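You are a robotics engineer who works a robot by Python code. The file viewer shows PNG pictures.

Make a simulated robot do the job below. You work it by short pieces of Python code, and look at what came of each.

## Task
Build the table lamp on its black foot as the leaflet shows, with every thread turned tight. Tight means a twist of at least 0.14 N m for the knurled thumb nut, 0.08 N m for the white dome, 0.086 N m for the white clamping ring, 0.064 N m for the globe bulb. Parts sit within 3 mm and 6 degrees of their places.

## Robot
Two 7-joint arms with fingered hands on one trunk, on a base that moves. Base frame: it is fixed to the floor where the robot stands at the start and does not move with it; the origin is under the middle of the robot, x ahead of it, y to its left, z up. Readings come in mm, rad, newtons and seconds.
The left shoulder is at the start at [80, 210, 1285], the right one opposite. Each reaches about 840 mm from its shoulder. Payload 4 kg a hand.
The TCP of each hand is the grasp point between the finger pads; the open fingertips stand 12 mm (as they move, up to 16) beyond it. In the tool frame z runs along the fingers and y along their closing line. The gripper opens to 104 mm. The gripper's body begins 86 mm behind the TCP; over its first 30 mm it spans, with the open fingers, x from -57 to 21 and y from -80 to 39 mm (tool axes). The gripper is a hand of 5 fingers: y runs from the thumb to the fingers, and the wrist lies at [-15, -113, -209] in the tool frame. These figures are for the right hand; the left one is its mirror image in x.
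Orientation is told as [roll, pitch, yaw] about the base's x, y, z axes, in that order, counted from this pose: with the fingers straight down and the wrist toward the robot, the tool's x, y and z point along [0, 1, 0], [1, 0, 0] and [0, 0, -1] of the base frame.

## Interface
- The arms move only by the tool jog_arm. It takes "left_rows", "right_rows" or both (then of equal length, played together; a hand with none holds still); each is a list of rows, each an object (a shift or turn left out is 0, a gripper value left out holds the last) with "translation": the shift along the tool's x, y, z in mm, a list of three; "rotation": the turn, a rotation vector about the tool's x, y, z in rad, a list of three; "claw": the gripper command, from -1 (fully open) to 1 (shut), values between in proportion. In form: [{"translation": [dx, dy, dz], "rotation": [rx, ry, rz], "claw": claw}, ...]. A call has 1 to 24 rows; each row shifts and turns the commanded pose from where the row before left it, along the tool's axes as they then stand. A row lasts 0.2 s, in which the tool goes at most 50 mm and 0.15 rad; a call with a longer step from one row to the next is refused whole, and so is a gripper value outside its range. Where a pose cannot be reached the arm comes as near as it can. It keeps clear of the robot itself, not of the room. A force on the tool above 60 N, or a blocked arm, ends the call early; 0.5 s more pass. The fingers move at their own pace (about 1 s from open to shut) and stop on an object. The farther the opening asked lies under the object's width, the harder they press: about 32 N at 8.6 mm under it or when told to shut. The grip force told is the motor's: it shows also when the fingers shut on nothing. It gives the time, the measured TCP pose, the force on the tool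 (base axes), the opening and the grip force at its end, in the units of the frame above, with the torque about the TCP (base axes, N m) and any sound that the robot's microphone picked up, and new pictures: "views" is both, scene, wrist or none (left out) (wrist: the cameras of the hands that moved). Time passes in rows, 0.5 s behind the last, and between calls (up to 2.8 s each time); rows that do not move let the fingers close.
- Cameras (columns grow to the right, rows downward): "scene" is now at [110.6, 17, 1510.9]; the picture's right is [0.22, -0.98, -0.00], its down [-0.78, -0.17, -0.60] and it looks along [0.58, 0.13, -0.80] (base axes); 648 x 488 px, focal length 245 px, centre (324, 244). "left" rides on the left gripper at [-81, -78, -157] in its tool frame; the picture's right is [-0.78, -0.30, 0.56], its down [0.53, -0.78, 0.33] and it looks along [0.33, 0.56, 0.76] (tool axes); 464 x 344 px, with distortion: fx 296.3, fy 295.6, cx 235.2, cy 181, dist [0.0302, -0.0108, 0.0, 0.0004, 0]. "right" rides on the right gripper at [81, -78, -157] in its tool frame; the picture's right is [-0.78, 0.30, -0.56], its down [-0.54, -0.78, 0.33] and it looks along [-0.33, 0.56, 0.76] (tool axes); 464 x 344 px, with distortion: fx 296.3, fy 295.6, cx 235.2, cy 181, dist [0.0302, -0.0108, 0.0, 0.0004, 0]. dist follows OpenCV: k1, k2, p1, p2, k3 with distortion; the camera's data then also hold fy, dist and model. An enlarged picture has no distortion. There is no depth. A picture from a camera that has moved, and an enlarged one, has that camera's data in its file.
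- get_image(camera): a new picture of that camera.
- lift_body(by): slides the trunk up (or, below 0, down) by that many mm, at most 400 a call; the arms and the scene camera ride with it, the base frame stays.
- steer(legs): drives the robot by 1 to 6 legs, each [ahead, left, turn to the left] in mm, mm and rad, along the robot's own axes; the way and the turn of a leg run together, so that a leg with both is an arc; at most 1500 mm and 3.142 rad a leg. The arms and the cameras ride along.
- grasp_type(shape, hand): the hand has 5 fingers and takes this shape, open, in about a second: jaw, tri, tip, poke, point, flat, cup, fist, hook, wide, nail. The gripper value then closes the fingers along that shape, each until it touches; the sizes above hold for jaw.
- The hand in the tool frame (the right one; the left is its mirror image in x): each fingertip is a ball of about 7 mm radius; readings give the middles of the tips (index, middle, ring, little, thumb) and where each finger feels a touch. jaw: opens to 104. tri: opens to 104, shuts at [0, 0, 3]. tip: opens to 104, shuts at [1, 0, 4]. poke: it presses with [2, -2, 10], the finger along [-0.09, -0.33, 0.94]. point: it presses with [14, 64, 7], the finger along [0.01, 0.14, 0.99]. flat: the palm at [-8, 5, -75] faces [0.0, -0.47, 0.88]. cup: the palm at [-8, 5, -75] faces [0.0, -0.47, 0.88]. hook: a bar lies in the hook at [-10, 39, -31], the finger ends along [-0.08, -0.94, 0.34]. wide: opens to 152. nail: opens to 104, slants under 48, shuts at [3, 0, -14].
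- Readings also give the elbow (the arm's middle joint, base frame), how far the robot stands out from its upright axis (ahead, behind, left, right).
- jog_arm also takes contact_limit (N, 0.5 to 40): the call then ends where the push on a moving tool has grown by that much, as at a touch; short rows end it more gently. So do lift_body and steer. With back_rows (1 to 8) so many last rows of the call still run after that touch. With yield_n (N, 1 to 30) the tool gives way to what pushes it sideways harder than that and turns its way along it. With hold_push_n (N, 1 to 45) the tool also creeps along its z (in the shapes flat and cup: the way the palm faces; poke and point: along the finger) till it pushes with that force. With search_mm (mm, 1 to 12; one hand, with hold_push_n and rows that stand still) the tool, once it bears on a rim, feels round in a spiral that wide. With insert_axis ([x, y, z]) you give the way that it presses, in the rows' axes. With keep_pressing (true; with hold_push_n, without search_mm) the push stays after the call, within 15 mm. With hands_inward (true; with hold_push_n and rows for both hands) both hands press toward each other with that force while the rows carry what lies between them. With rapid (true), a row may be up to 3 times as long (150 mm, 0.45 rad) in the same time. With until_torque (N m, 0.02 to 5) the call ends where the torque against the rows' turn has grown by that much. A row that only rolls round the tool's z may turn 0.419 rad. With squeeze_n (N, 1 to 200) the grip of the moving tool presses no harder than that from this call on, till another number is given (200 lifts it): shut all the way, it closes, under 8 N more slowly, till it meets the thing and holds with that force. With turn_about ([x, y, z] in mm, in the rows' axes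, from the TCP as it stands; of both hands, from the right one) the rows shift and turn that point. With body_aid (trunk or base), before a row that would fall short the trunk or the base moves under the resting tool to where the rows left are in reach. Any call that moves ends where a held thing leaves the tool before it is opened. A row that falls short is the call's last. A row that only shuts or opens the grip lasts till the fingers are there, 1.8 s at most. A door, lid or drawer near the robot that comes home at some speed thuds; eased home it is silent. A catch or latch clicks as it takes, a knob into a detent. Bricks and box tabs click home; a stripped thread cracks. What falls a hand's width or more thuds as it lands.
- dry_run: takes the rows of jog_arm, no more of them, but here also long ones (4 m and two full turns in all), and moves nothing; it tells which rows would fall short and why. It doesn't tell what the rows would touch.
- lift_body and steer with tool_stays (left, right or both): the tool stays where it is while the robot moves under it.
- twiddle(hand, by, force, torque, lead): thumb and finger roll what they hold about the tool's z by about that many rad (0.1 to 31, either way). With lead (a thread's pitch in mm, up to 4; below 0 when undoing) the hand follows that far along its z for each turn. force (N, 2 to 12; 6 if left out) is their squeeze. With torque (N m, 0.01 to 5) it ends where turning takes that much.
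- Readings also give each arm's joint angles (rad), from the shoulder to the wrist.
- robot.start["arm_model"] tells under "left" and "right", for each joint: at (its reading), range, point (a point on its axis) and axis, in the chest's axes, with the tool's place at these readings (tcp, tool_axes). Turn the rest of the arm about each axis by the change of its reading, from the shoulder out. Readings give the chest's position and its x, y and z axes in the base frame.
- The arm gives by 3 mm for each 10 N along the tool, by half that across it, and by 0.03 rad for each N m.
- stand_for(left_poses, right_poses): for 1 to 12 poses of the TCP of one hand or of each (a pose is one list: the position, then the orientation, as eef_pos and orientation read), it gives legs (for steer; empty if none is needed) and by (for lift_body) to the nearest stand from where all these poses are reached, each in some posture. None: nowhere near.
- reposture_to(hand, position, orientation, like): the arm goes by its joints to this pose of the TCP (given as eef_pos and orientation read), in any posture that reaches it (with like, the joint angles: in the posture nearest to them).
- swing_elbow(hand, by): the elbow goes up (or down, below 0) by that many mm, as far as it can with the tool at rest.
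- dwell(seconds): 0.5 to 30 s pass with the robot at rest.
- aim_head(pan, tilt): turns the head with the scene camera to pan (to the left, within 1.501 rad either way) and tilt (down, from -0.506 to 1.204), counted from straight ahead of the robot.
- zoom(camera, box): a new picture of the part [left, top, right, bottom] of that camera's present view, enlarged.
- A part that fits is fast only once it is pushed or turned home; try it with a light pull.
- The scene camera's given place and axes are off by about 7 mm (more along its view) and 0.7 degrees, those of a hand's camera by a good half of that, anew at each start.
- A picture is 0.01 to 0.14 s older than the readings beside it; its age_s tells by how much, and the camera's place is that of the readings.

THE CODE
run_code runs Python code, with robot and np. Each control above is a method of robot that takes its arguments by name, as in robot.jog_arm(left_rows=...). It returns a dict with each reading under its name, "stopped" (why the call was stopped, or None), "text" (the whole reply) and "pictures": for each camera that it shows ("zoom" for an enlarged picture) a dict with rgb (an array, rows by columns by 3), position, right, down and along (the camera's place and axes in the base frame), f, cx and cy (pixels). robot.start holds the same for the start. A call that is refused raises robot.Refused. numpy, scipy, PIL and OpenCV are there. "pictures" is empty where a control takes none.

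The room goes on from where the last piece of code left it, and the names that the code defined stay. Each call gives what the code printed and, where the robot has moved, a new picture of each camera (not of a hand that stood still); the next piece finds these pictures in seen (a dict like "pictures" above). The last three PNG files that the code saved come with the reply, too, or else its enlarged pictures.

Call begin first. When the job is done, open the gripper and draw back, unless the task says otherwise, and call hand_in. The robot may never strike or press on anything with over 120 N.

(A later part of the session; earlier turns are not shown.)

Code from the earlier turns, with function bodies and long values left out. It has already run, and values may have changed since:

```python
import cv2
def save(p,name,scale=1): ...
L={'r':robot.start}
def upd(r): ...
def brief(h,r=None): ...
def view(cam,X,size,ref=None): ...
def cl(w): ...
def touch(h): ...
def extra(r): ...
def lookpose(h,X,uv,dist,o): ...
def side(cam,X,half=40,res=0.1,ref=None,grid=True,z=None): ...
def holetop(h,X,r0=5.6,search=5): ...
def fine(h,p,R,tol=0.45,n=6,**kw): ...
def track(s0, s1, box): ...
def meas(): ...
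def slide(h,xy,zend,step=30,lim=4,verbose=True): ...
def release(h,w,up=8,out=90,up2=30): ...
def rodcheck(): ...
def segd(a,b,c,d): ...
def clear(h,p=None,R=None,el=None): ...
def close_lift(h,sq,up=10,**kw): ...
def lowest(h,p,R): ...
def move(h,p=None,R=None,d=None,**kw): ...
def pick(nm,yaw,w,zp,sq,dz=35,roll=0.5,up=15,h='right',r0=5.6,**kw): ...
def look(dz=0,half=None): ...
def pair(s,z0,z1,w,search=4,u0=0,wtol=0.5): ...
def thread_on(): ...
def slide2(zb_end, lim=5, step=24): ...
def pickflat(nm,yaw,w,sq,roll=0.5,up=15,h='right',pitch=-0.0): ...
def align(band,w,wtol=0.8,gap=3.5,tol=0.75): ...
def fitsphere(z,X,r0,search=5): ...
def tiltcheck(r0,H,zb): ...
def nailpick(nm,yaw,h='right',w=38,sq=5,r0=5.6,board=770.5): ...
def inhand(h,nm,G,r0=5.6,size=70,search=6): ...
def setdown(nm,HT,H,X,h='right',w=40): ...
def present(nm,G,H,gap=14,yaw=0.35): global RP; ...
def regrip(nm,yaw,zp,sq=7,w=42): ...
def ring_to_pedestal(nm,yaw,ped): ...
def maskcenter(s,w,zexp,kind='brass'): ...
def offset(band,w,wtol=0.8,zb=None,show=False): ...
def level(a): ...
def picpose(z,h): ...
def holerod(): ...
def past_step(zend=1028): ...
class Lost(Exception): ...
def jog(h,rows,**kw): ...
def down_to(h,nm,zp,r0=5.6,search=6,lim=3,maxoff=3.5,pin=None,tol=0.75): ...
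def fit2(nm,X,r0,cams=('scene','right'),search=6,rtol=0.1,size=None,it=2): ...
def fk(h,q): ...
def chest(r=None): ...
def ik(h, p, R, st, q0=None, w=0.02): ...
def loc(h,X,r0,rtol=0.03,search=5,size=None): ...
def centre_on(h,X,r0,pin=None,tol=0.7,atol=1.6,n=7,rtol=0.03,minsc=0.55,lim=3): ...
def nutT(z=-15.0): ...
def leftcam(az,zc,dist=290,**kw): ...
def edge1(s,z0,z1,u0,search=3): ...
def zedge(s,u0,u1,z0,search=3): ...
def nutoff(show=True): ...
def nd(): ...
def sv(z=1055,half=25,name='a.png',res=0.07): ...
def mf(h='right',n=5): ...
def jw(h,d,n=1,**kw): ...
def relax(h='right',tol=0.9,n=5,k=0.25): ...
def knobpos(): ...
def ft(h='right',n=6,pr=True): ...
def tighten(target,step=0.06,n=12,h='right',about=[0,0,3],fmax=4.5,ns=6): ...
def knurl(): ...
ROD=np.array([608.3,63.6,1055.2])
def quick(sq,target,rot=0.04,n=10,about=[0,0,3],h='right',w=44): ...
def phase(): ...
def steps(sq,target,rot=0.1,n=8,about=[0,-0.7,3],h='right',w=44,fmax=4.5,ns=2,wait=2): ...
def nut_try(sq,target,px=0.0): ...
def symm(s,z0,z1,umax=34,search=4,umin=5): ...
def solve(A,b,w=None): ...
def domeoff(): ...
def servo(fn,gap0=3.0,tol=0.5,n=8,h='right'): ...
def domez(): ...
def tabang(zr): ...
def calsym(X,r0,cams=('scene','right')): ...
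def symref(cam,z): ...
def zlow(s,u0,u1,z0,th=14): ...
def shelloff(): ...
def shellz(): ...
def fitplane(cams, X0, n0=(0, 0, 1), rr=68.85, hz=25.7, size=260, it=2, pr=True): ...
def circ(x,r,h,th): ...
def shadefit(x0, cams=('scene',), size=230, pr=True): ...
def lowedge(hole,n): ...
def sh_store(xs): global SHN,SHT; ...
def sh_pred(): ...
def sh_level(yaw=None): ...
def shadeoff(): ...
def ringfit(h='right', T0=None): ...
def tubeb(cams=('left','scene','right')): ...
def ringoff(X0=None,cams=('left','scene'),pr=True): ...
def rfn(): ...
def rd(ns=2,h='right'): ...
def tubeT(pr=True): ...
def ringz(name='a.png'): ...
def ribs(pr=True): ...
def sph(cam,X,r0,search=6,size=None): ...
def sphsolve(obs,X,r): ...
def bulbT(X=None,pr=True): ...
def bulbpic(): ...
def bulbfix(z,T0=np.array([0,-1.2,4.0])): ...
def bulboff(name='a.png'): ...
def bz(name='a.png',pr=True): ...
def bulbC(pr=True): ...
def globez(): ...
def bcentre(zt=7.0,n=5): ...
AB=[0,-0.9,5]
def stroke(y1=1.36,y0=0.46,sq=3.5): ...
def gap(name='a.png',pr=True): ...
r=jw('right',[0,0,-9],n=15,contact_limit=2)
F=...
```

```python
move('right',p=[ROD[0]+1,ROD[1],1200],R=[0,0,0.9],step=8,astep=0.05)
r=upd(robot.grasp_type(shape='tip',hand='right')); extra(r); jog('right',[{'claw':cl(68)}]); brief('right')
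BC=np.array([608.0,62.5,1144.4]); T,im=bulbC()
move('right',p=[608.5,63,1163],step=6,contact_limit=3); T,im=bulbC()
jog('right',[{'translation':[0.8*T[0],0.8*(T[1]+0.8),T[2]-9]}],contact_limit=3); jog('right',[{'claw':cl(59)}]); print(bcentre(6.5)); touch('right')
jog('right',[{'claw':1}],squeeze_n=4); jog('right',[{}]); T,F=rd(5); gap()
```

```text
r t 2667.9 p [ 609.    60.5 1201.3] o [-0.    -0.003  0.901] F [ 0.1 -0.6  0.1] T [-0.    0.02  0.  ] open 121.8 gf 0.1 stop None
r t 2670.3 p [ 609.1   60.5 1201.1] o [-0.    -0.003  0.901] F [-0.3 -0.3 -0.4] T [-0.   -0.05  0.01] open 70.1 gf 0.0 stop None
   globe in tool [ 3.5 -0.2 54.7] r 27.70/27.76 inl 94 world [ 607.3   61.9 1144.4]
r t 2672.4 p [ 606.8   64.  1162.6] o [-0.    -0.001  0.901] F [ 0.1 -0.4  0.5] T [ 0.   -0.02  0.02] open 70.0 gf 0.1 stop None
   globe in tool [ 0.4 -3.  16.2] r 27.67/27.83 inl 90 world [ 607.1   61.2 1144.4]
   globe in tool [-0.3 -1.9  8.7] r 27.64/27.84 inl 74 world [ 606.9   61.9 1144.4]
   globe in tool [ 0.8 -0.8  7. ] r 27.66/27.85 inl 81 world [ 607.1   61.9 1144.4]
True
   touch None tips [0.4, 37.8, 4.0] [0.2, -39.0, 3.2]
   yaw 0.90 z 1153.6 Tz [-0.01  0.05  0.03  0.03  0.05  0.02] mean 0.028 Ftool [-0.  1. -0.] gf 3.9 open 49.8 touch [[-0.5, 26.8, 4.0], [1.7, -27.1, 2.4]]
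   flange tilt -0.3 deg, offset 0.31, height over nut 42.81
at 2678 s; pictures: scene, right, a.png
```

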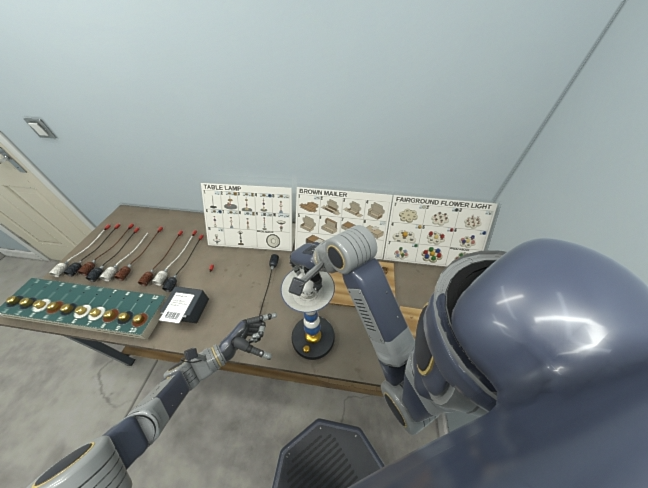

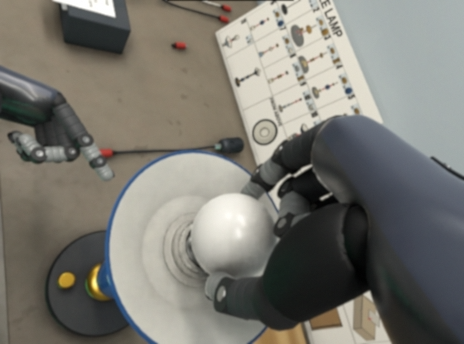

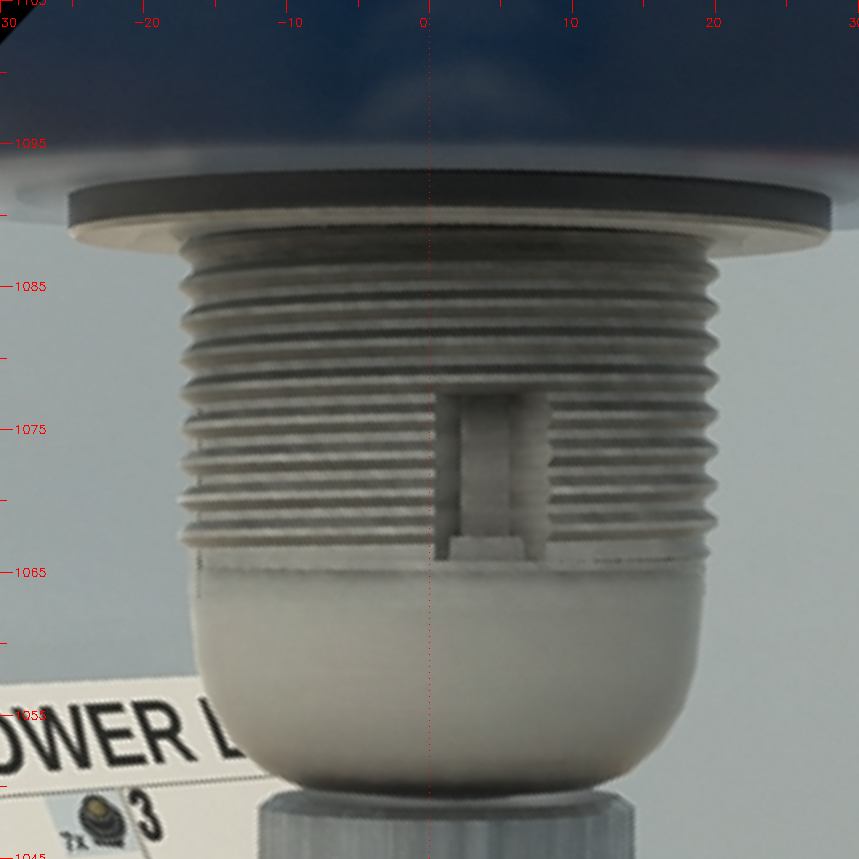

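```python
for i in range(12):
    if T>=0.098 or np.hypot(*F[:2])>2.2: break
    jog('right',[{'rotation':[0,0,0.015],'translation':[0.013,0.045+0.05*np.clip(F[1]-0.3,-2,2),0.01]}]*2,turn_about=AB); T,F=rd(5)
gap()
```

```text
yaw 0.87 z 1153.7 Tz [0.08 0.06 0.07 0.08 0.07 0.08] mean 0.073 Ftool [0.8 1.2 0.1] gf 3.8 open 50.2 touch [[-0.2, 26.9, 4.1], [-0.2, -27.0, 3.2]]
   yaw 0.85 z 1153.6 Tz [0.04 0.06 0.06 0.05 0.05 0.06] mean 0.053 Ftool [ 0.  1. -0.] gf 4.0 open 50.3 touch [[-0.9, 26.7, 4.1], [0.8, -26.8, 4.2]]
   yaw 0.82 z 1153.8 Tz [0.07 0.03 0.06 0.05 0.05 0.04] mean 0.050 Ftool [ 0.7  1.5 -0.2] gf 4.2 open 49.9 touch [[-1.0, 27.4, 3.9], [-0.6, -25.7, 3.9]]
   yaw 0.79 z 1154.1 Tz [0.07 0.08 0.07 0.05 0.05 0.06] mean 0.063 Ftool [ 1.5  0.9 -0.3] gf 4.7 open 49.9 touch [[-0.6, 28.0, 2.9], [-1.2, -26.1, 3.8]]
   yaw 0.75 z 1152.6 Tz [0.1  0.05 0.05 0.05 0.07 0.08] mean 0.067 Ftool [1.1 0.3 0.9] gf 4.6 open 50.1 touch [[-1.4, 26.6, 4.1], [-0.4, -26.9, 4.3]]
   yaw 0.72 z 1152.9 Tz [0.08 0.09 0.07 0.09 0.07 0.09] mean 0.082 Ftool [0.9 1.  0.8] gf 4.2 open 49.8 touch [[-1.1, 26.9, 4.0], [-1.0, -27.3, 3.9]]
   yaw 0.69 z 1154.0 Tz [0.11 0.08 0.09 0.07 0.08 0.07] mean 0.083 Ftool [0.9 1.7 0.8] gf 3.8 open 49.3 touch [[-1.9, 28.2, 3.9], [-1.9, -25.4, 3.7]]
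   yaw 0.66 z 1154.0 Tz [0.06 0.11 0.12 0.07 0.09 0.02] mean 0.078 Ftool [1.6 1.  0.7] gf 4.2 open 49.3 touch [[-0.9, 28.5, 4.7], [-1.4, -25.8, 3.8]]
   yaw 0.64 z 1153.6 Tz [0.1  0.05 0.11 0.07 0.08 0.09] mean 0.083 Ftool [ 1.9  1.  -1. ] gf 4.1 open 49.5 touch [[-0.5, 28.6, 3.6], [-1.5, -26.1, 3.7]]
   yaw 0.61 z 1153.4 Tz [0.13 0.08 0.12 0.1  0.11 0.1 ] mean 0.107 Ftool [ 1.4  1.1 -1. ] gf 3.9 open 49.0 touch [[-0.3, 26.9, 3.5], [-0.7, -26.4, 3.8]]
   flange tilt 0.0 deg, offset 0.13, height over nut 43.19
at 2700 s; pictures: scene, right, a.png
```

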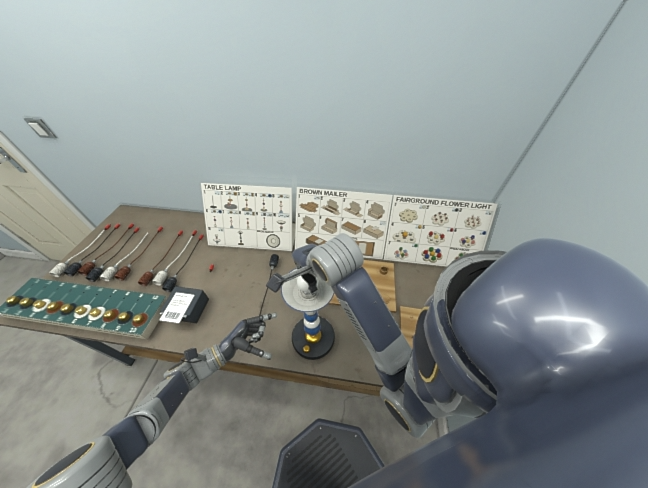

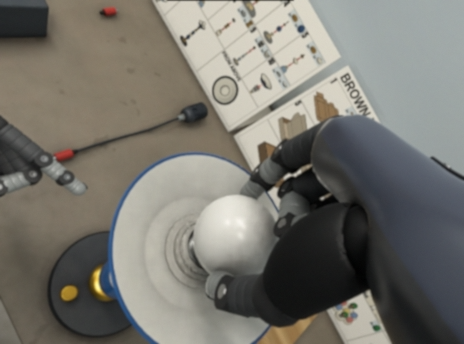

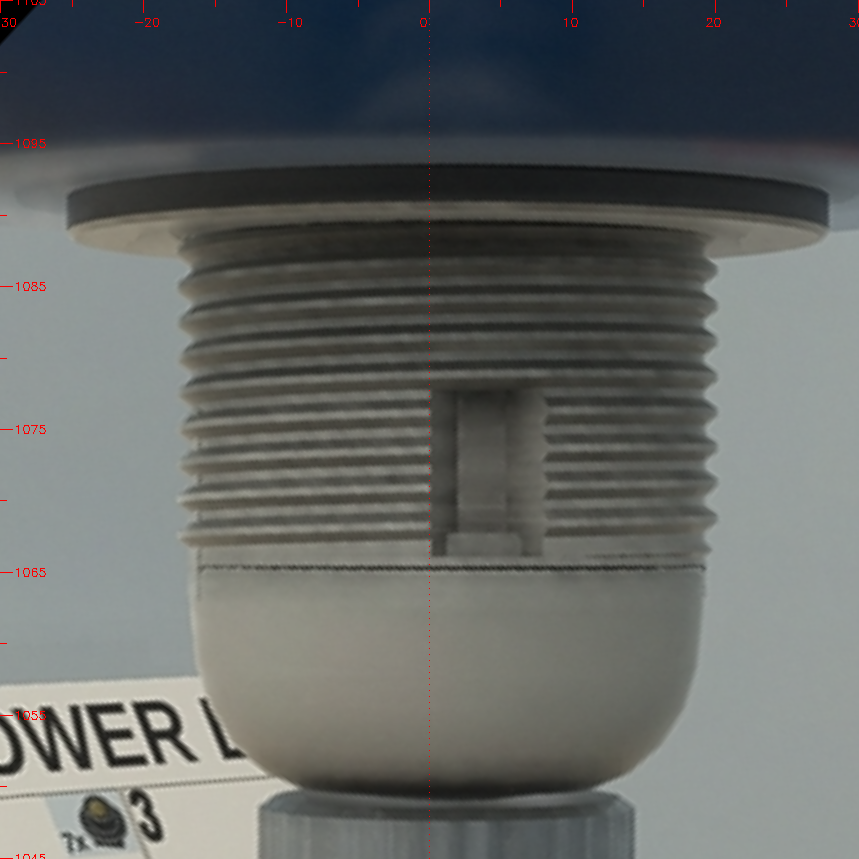

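```python
T1,F=rd(11)
if T1<0.092:
    jog('right',[{'rotation':[0,0,0.015],'translation':[0.15,0.1,0.01]}]*2,turn_about=AB); T1,F=rd(11)
jog('right',[{'claw':cl(60)}]); T0,F=rd(11); print('net torque %.3f'%(T1-T0)); gap()
x,hole,n,zs=shadefit([608,62,1117,0,0]); knobpos()
```

```text
yaw 0.60 z 1153.3 Tz [0.1  0.11 0.06 0.1  0.11 0.1  0.12 0.12 0.08 0.11 0.07 0.12] mean 0.100 Ftool [ 1.5  0.9 -1.2] gf 4.0 open 49.0 touch [[0.2, 26.8, 4.2], [-1.5, -26.7, 4.2]]
   yaw 0.60 z 1151.9 Tz [ 0.01  0.02 -0.01  0.    0.02 -0.01  0.01  0.02 -0.01 -0.01 -0.04  0.02] mean 0.002 Ftool [ 0.1 -0.1 -0.2] gf 0.1 open 65.7 touch []
net torque 0.098
   flange tilt 0.1 deg, offset 0.13, height over nut 43.01
   rim [ 608.8   61.8 1116.7] tilt deg [ 0.2 -0.3] hole [ 608.7   61.9 1091. ] n [97] rms 0.02
   knob [553.03  74.66 800.  ] r 9.47 sc 0.98
at 2708 s; pictures: scene, right, a.png
```

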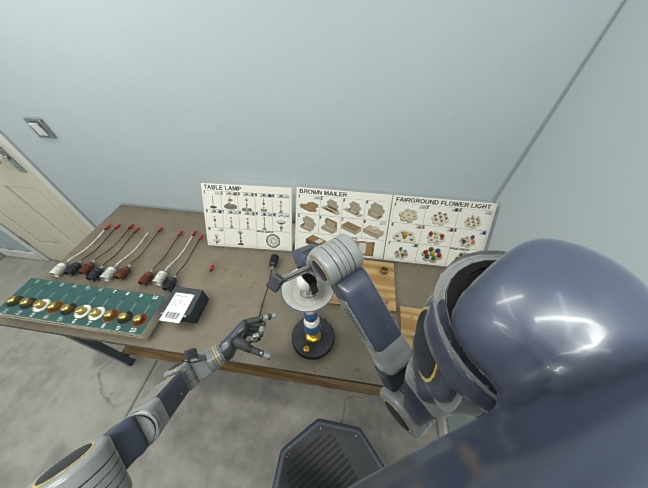

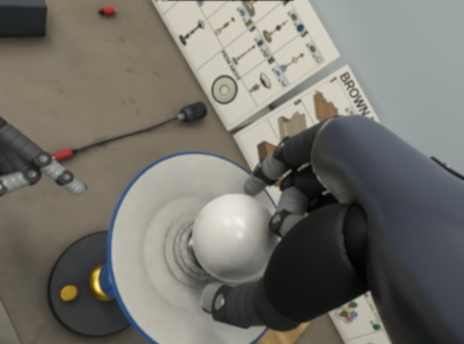

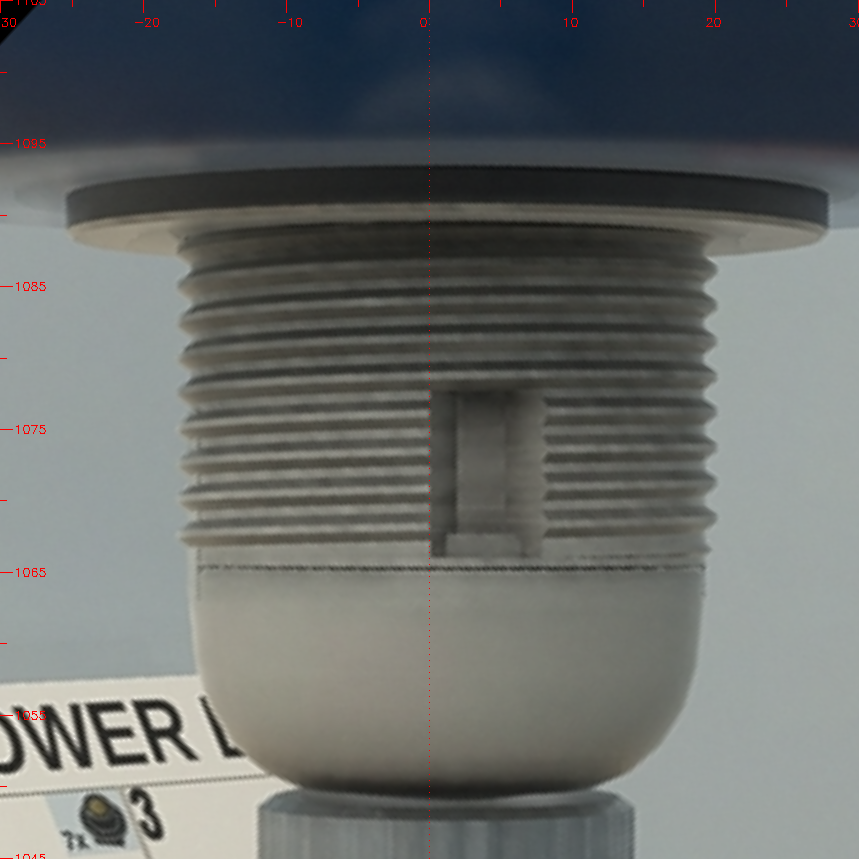

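```python
jog('right',[{'claw':cl(57)}]); print(bcentre(5.3)); touch('right')
jog('right',[{'claw':1}],squeeze_n=7); jog('right',[{}]); F=mf('right',4); touch('right'); gap('b.png')
for i in range(7):
    lat=np.clip(F[:2]*0.3,-0.6,0.6)
    jw('right',[lat[0],lat[1],0.9]); F=mf('right',3); gap()
    if F[2]<-5 or np.hypot(*F[:2])>2.5: break
touch('right')
jog('right',[{'claw':cl(62)}]); gap('c.png'); brief('right')
```

```text
globe in tool [ 0.1 -1.2  6.7] r 27.58/27.85 inl 75 world [ 607.7   62.  1144.4]
   globe in tool [-0.4 -1.5  6.6] r 27.65/27.85 inl 73 world [ 607.5   61.3 1144.4]
True
   touch None tips [-0.5, 36.4, 3.9] [-0.3, -37.5, 3.0]
   mean F [0.54 0.32 0.22] p [ 607.    64.  1153.8]
   touch [[0.2, 26.9, 4.8], None, None, None, [0.2, -26.5, 3.0]] tips [0.1, 31.0, 3.5] [0.4, -31.5, 3.3]
   flange tilt -0.1 deg, offset 0.19, height over nut 43.02
   mean F [-0.08  0.26 -3.29] p [ 606.5   63.3 1152.2]
   flange tilt -0.3 deg, offset 0.25, height over nut 42.94
   mean F [ 0.22 -0.33 -4.06] p [ 607.2   64.2 1152.8]
   flange tilt -0.2 deg, offset 0.22, height over nut 42.84
   mean F [-0.05  0.23 -3.51] p [ 607.5   63.5 1156.1]
   flange tilt -0.1 deg, offset 0.19, height over nut 42.88
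   mean F [ 0.33  0.36 -1.36] p [ 605.9   64.5 1155.6]
   flange tilt -0.1 deg, offset 0.22, height over nut 42.74
   mean F [ 1.66  1.32 -1.77] p [ 606.3   63.9 1156.8]
   flange tilt -0.2 deg, offset 0.22, height over nut 42.77
   mean F [ 0.09  0.37 -1.74] p [ 606.6   63.4 1158.2]
   flange tilt -0.1 deg, offset 0.22, height over nut 42.80
   mean F [ 0.87  0.03 -2.15] p [ 606.1   64.7 1158.8]
   flange tilt -0.2 deg, offset 0.22, height over nut 42.77
   touch [[-0.7, 24.9, 4.7], None, None, None, [-0.7, -25.1, 5.1]] tips [-0.2, 29.7, 3.5] [0.9, -30.6, 2.8]
   flange tilt -0.1 deg, offset 0.22, height over nut 42.80
r t 2722.3 p [ 606.2   63.7 1158.5] o [0.008 0.    0.6  ] F [0.3 0.4 0.6] T [-0.01  0.    0.  ] open 64.2 gf 0.0 stop None
at 2722 s; pictures: scene, right, b.png, a.png, c.png
```

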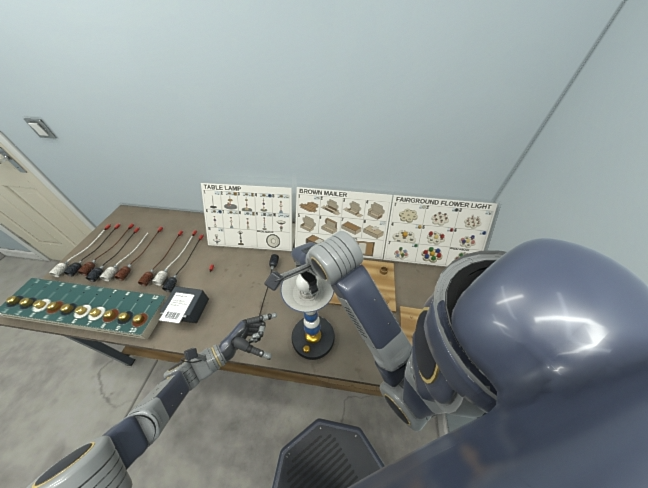

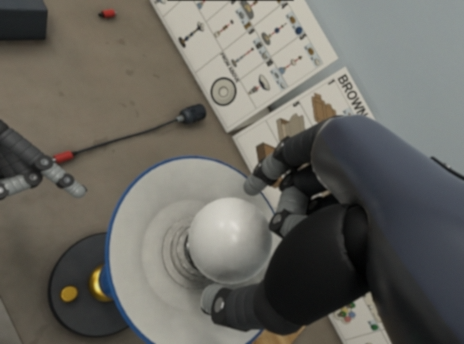

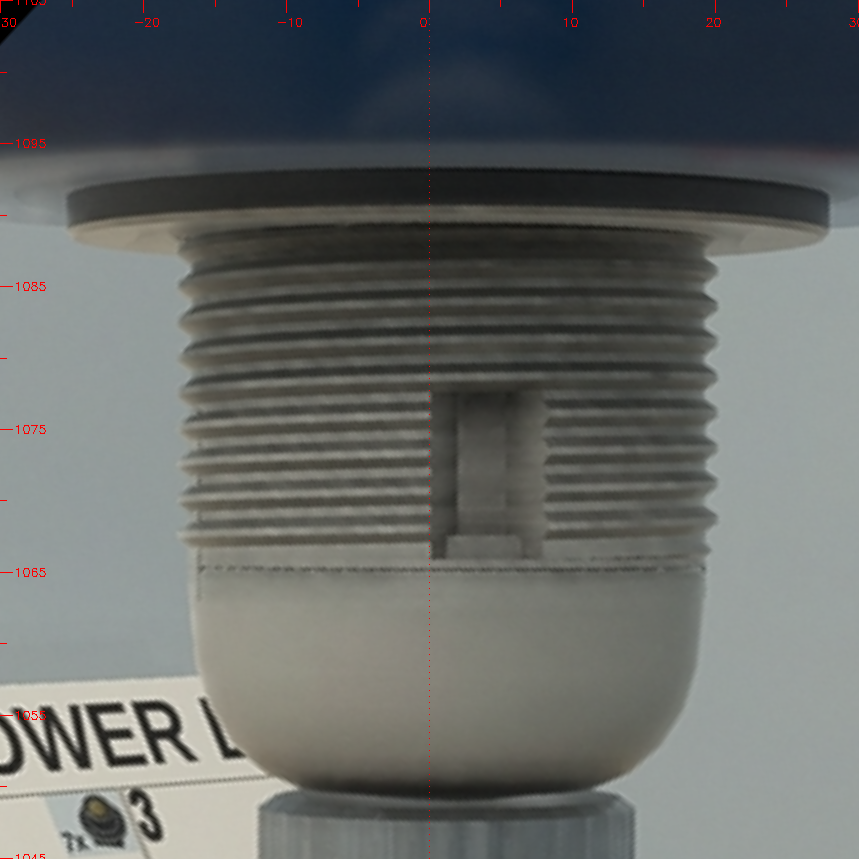

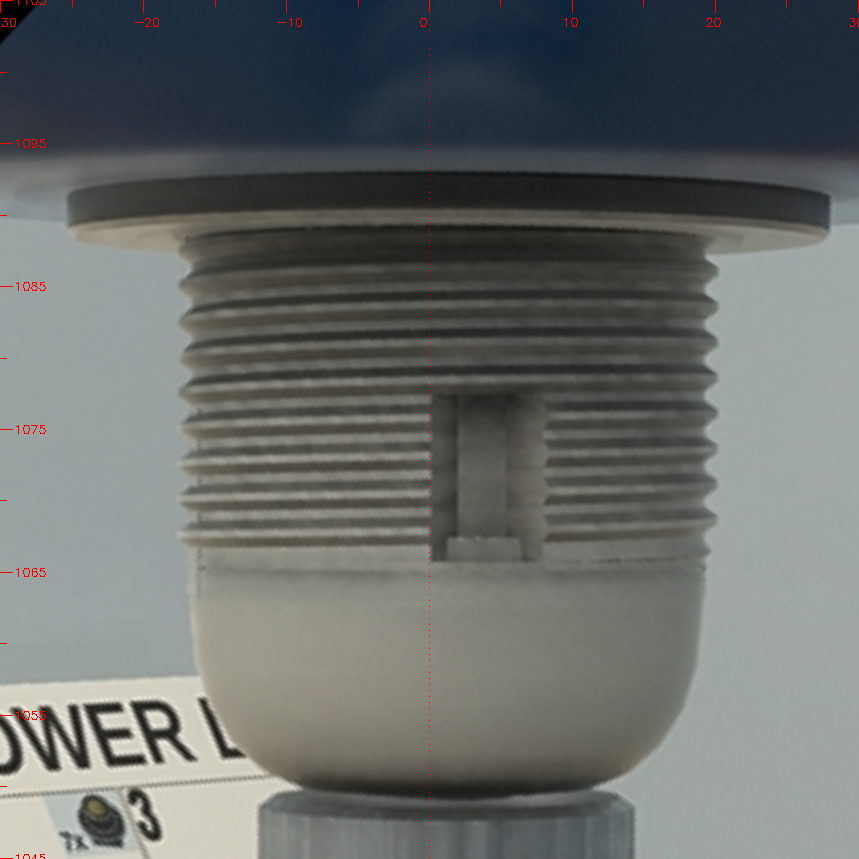

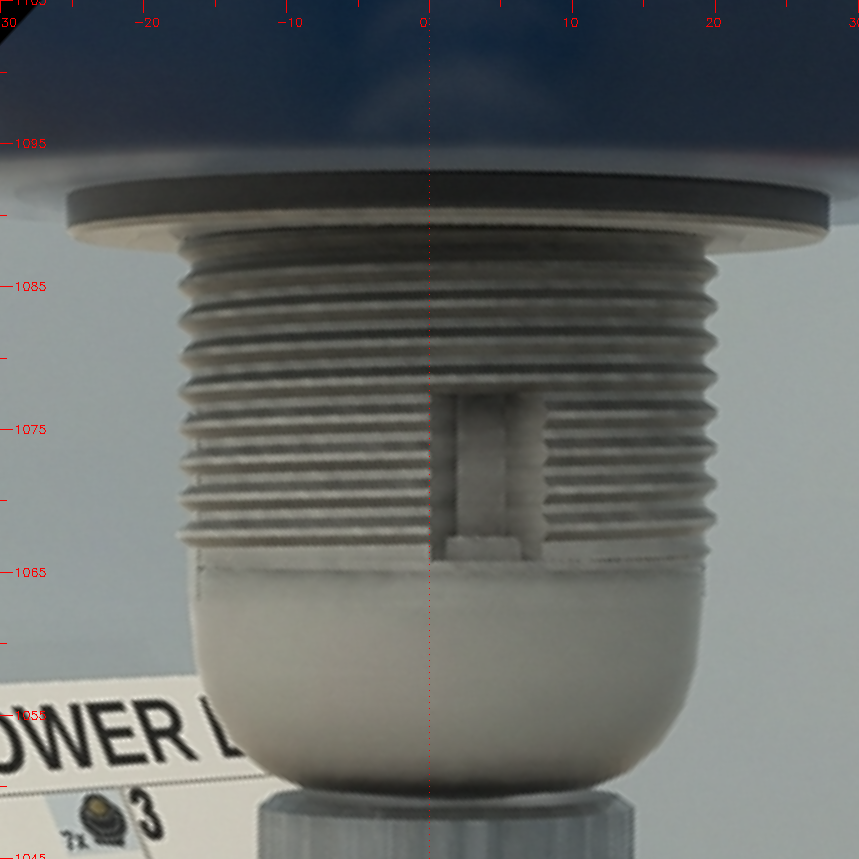

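```python
jog('right',[{'claw':cl(85)}]); move('right',p=[607,63,1205],step=8,contact_limit=4)
move('right',p=[660,-90,1215],R=[0,0,0.8],step=15,astep=0.08); move('right',p=[690,-200,1160],R=[0,0,0.7],step=20,astep=0.08); clear('right')
x,hole,n,zs=shadefit([608,62,1117,0,0]); knobpos(); gap('c.png')
leftcam(128,1250,300); ribs(); BC[2]=globez()
s=side('left',[ROD[0],ROD[1],1125],80,res=0.2); save(s['im'],'a.png')
z=view('scene',[1030,90,880],420); save(z['rgb'],'b.png',1.6)
```

```text
r t 2725.4 p [ 606.8   63.5 1207. ] o [0.008 0.    0.6  ] F [-0.1  0.2  0.4] T [-0.02 -0.01 -0.01] open 87.3 gf 0.0 stop None
r t 2728.5 p [ 660.7  -89.1 1214.8] o [-0.009  0.003  0.795] F [-0.5  0.1  0. ] T [ 0.03 -0.   -0.03] open 87.4 gf 0.0 stop None
r t 2730.5 p [ 689.1 -200.8 1158.6] o [ 0.001 -0.002  0.704] F [0.1 0.9 0.1] T [0.03 0.01 0.04] open 87.4 gf 0.1 stop None
   clr rod: forearm 281 wrist 326 cam 298 palm 281 | elbow [ 409. -210. 1157.] wrist [ 613. -286. 1367.] q [ 1.47  0.27 -0.29  2.02  0.7  -1.88 -0.78]
   rim [ 607.7   62.1 1117.3] tilt deg [-0.3  0.2] hole [ 607.9   62.  1091.6] n [180] rms 0.00
   knob [552.96  74.71 800.  ] r 9.48 sc 0.98
   flange tilt 0.0 deg, offset 0.16, height over nut 42.98
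l t 2732.9 p [ 517.   168.1 1156. ] o [-1.448  0.003  0.135] F [-0.7  0.6  0.2] T [-0.02 -0.    0.04] open 98.7 gf 0.2 stop None
   clr rod: forearm 325 wrist 263 cam 288 palm 193 | elbow [ 102.  398. 1294.] wrist [ 377.  360. 1167.] q [ 0.67  0.98 -1.92  1.26 -0.16  0.77  2.5 ]
   rib phase -0.160 rad (mod 0.393) amp 16.5
   globe over tube top 36.61, lateral 0.04 (sc 0.80 0.64)
at 2733 s; pictures: scene, right, left, c.png, a.png, b.png
```

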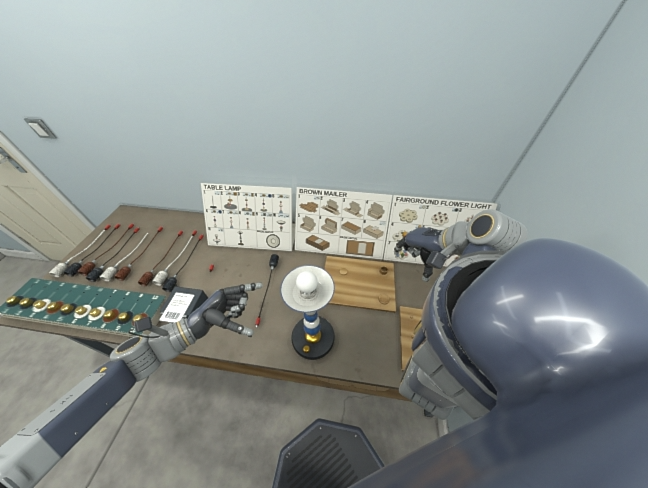

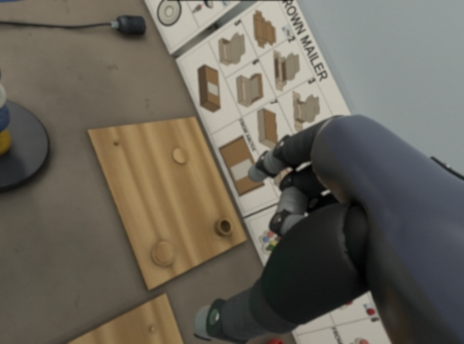

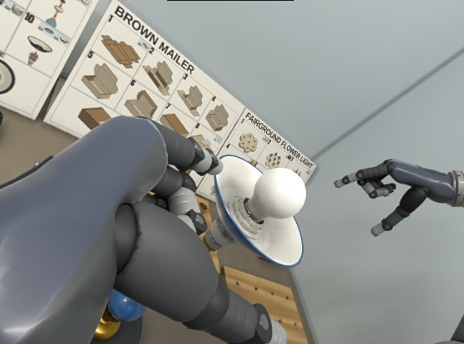

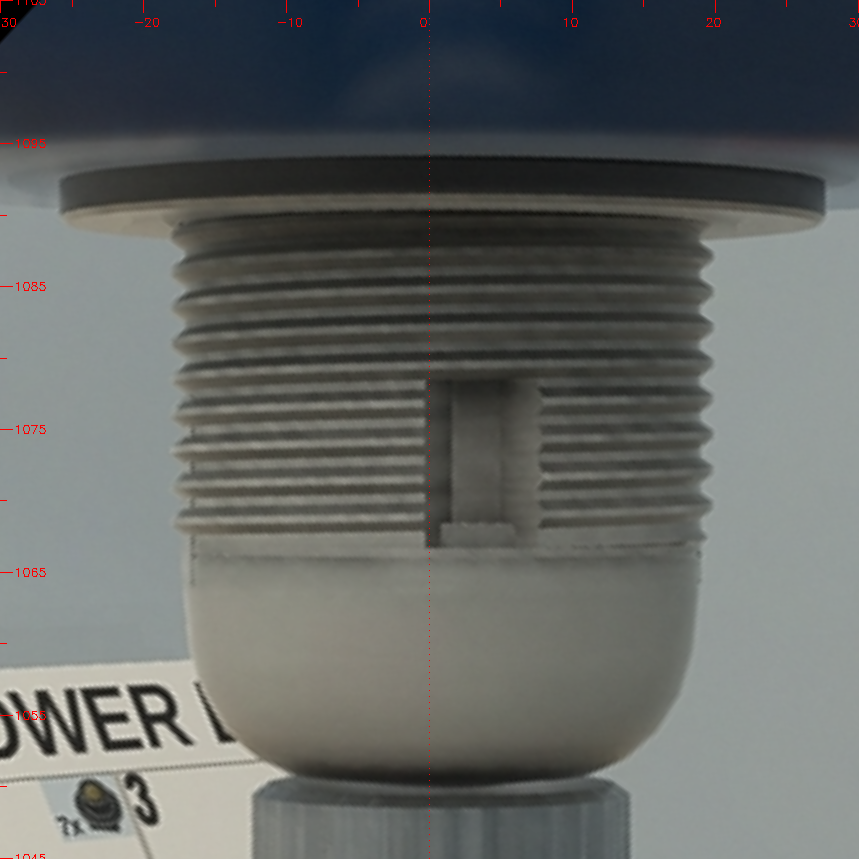

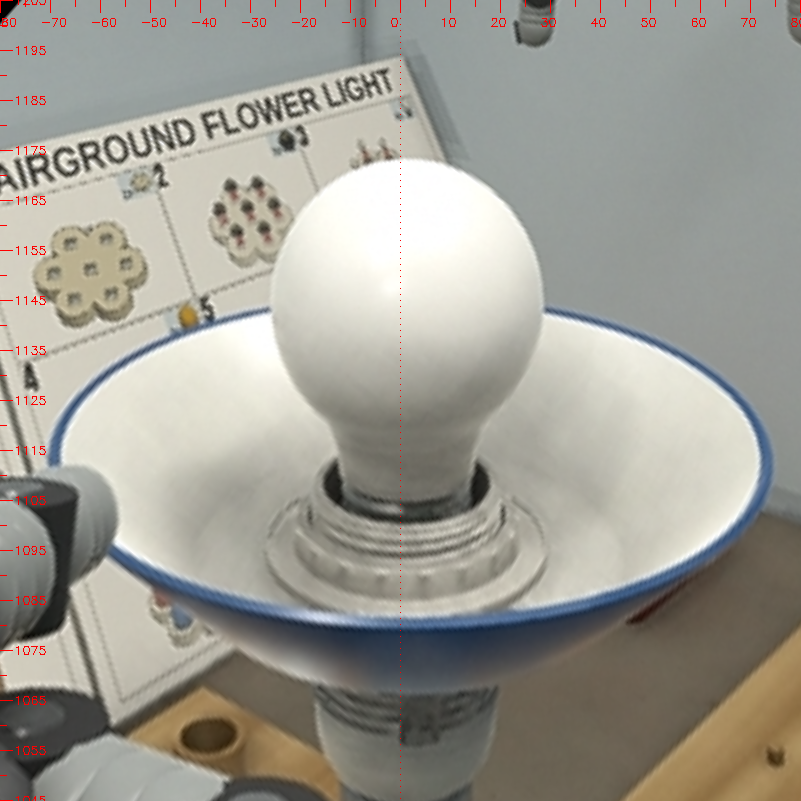

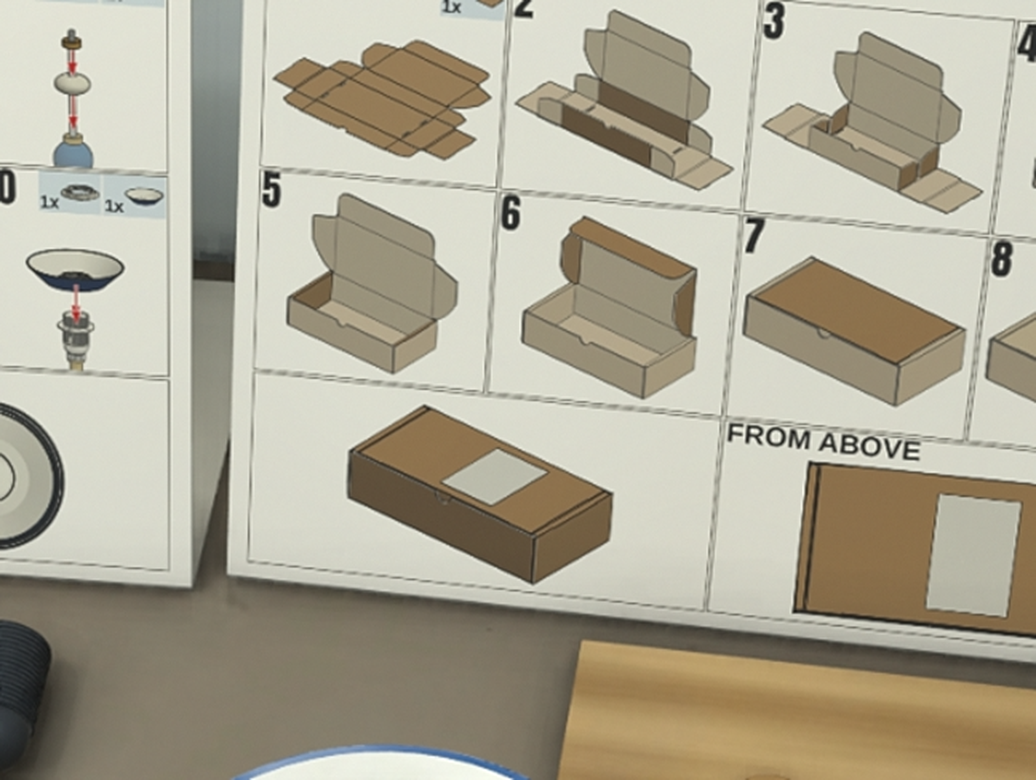

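```python
s=bz('a.png'); n,res=s['n'],s['res']
u0=pair(s,1094.5,1097,56.6,search=5,wtol=1.0); print('flange centre',np.round(u0,2))
raw=cv2.GaussianBlur(s['raw'].astype(np.float32).mean(2),(0,0),1.5)
for i in range(3): ribs()
z=view('scene',[1030,330,880],420); save(z['rgb'],'b.png',1.6)
```

```text
edges [(1104.9, -8.8), (1104.2, 6.1), (1102.5, -11.4), (1100.4, 20.6), (1099.0, -9.4), (1098.4, 9.0)]
flange centre [ 1.69 55.6   0.86]
   rib phase -0.160 rad (mod 0.393) amp 17.8
   rib phase -0.160 rad (mod 0.393) amp 18.2
   rib phase -0.160 rad (mod 0.393) amp 17.3
at 2733 s; pictures: a.png, b.png
```

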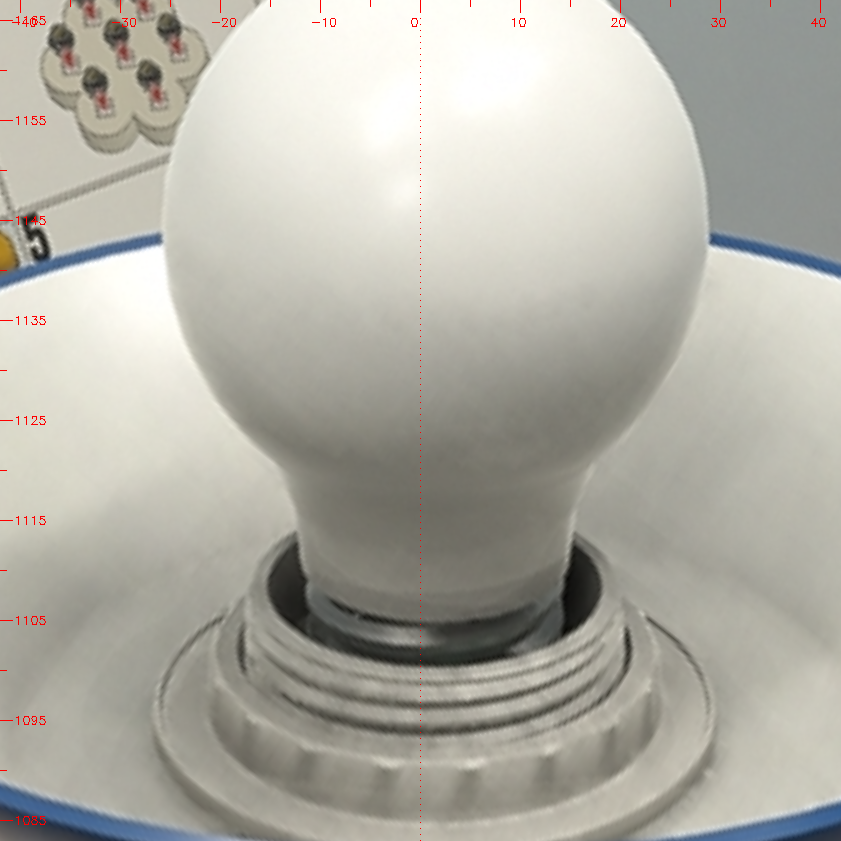

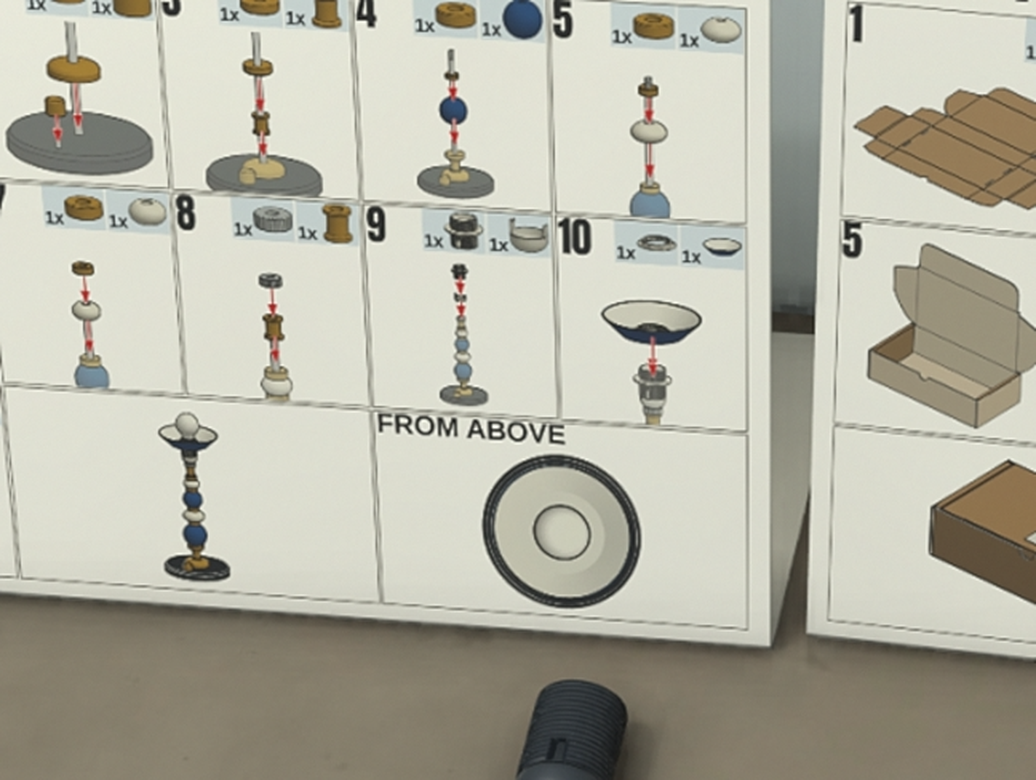

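```python
leftcam(135,1130,420)
upd(robot.jog_arm(left_rows=[{'claw':-1}],right_rows=[{'claw':-1}]))
upd(robot.dwell(seconds=10)); brief('left'); brief('right')
s=side('left',[ROD[0],ROD[1],975],225,res=0.45); save(s['im'],'a.png')
x,hole,n,zs=shadefit([608,62,1117,0,0]); knobpos()
z=view('scene',[ROD[0]+40,ROD[1]-20,950],520); save(z['rgb'],'b.png',1.5)
z=view('right',[640,-400,780],500); save(z['rgb'],'c.png',1.5)
```

```text
l t 2735.1 p [ 418.7  242.  1031.9] o [-1.459 -0.003  0.255] F [-0.2 -0.5  0.7] T [ 0.01 -0.04  0.  ] open 98.7 gf 0.2 stop None
   clr rod: forearm 443 wrist 382 cam 407 palm 312 | elbow [  41.  357. 1243.] wrist [ 257.  416. 1040.] q [ 0.94  0.77 -2.06  0.91 -0.18  1.11  2.24]
l t 2750.7 p [ 419.1  242.  1032.1] o [-1.457 -0.003  0.253] F [-0.3 -0.1 -0.6] T [ 0.01  0.   -0.02] open 98.7 gf 0.1 stop None
r t 2750.7 p [ 688.3 -200.2 1159.2] o [ 0.    -0.002  0.705] F [ 0.4 -0.4 -0.5] T [ 0.01 -0.    0.03] open 96.0 gf 0.1 stop None
   rim [ 608.2   62.2 1116.7] tilt deg [-0.3  0.2] hole [ 608.3   62.2 1091. ] n [180] rms 0.02
   knob [552.93  74.74 800.  ] r 9.48 sc 0.98
at 2758 s; pictures: scene, right, left, a.png, b.png, c.png
```

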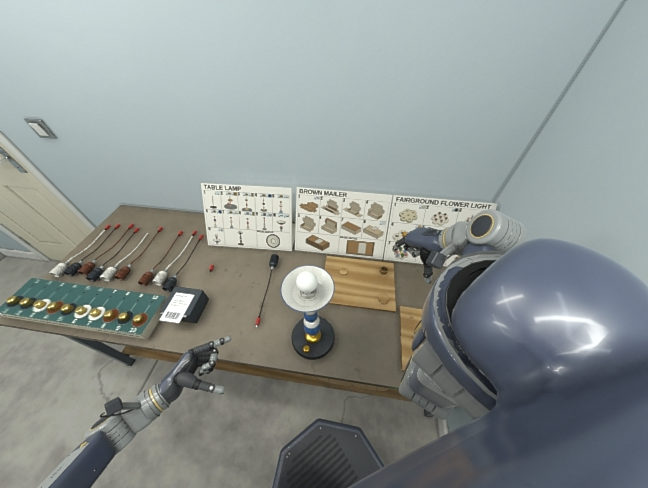

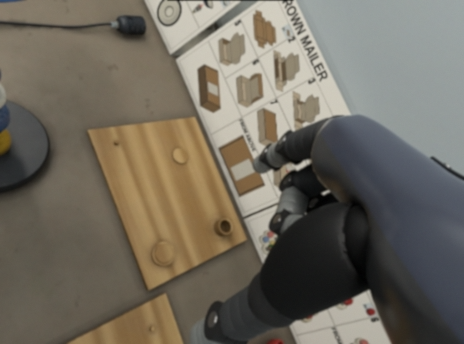

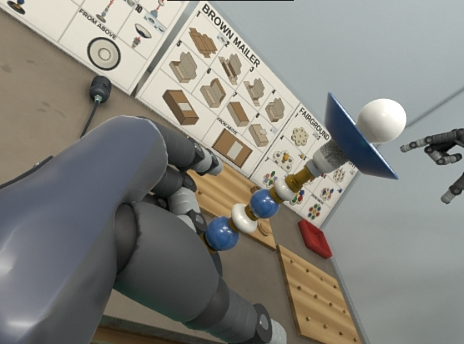

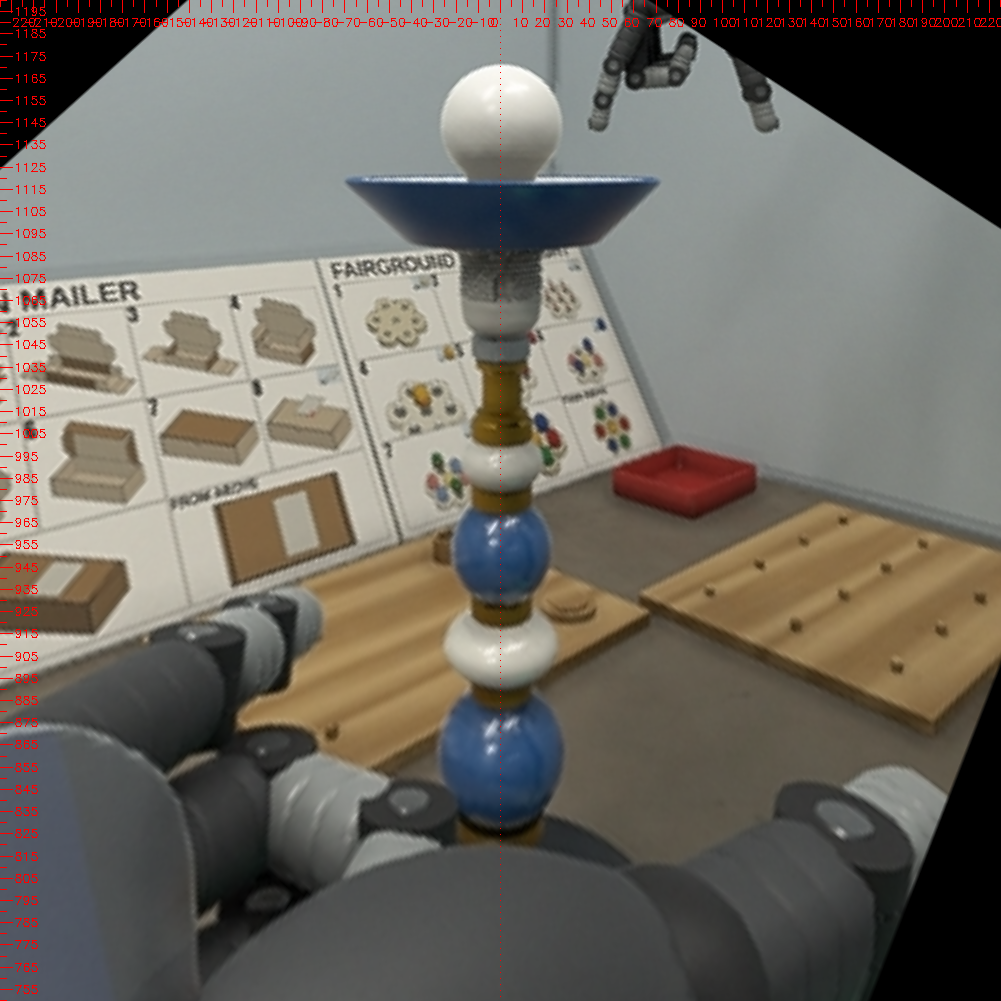

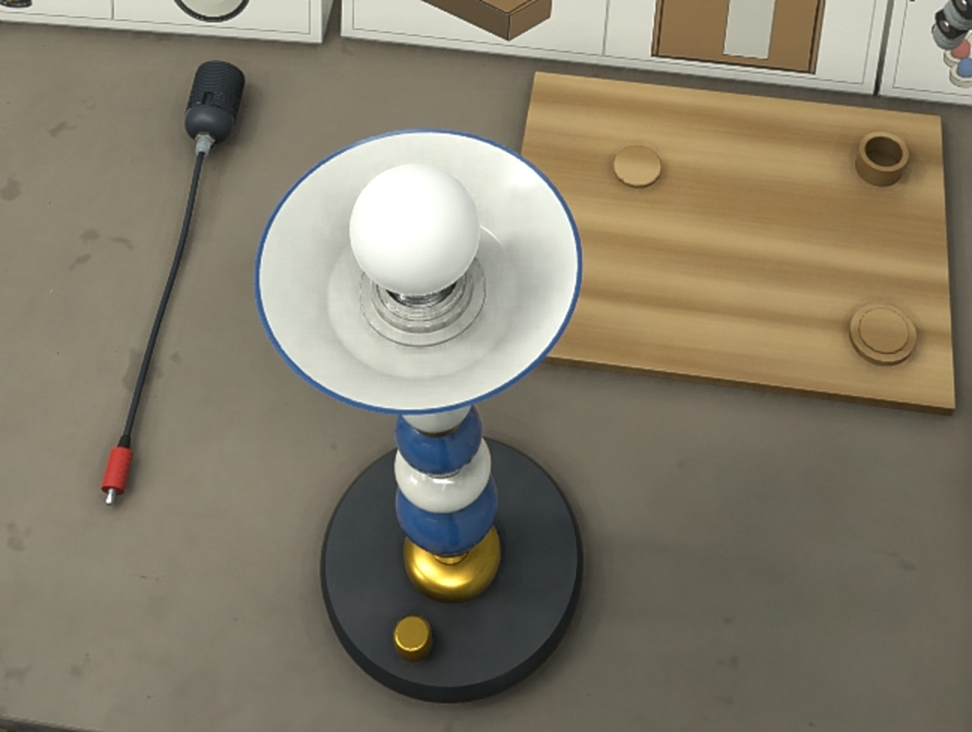

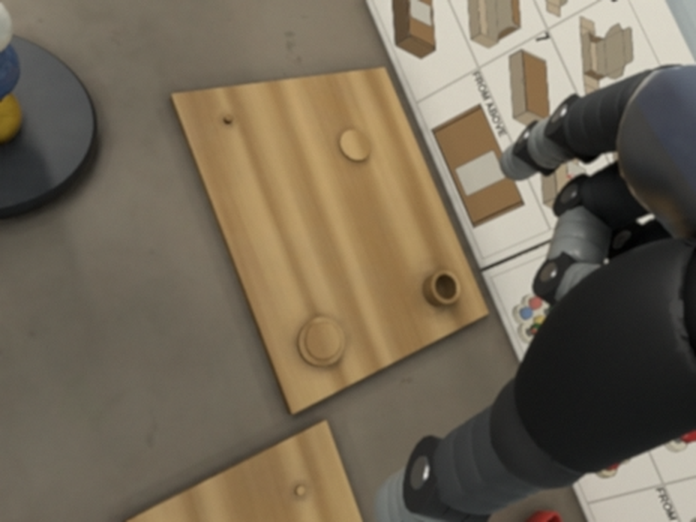

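Request:
hand_in()

```text
Handed in.
```

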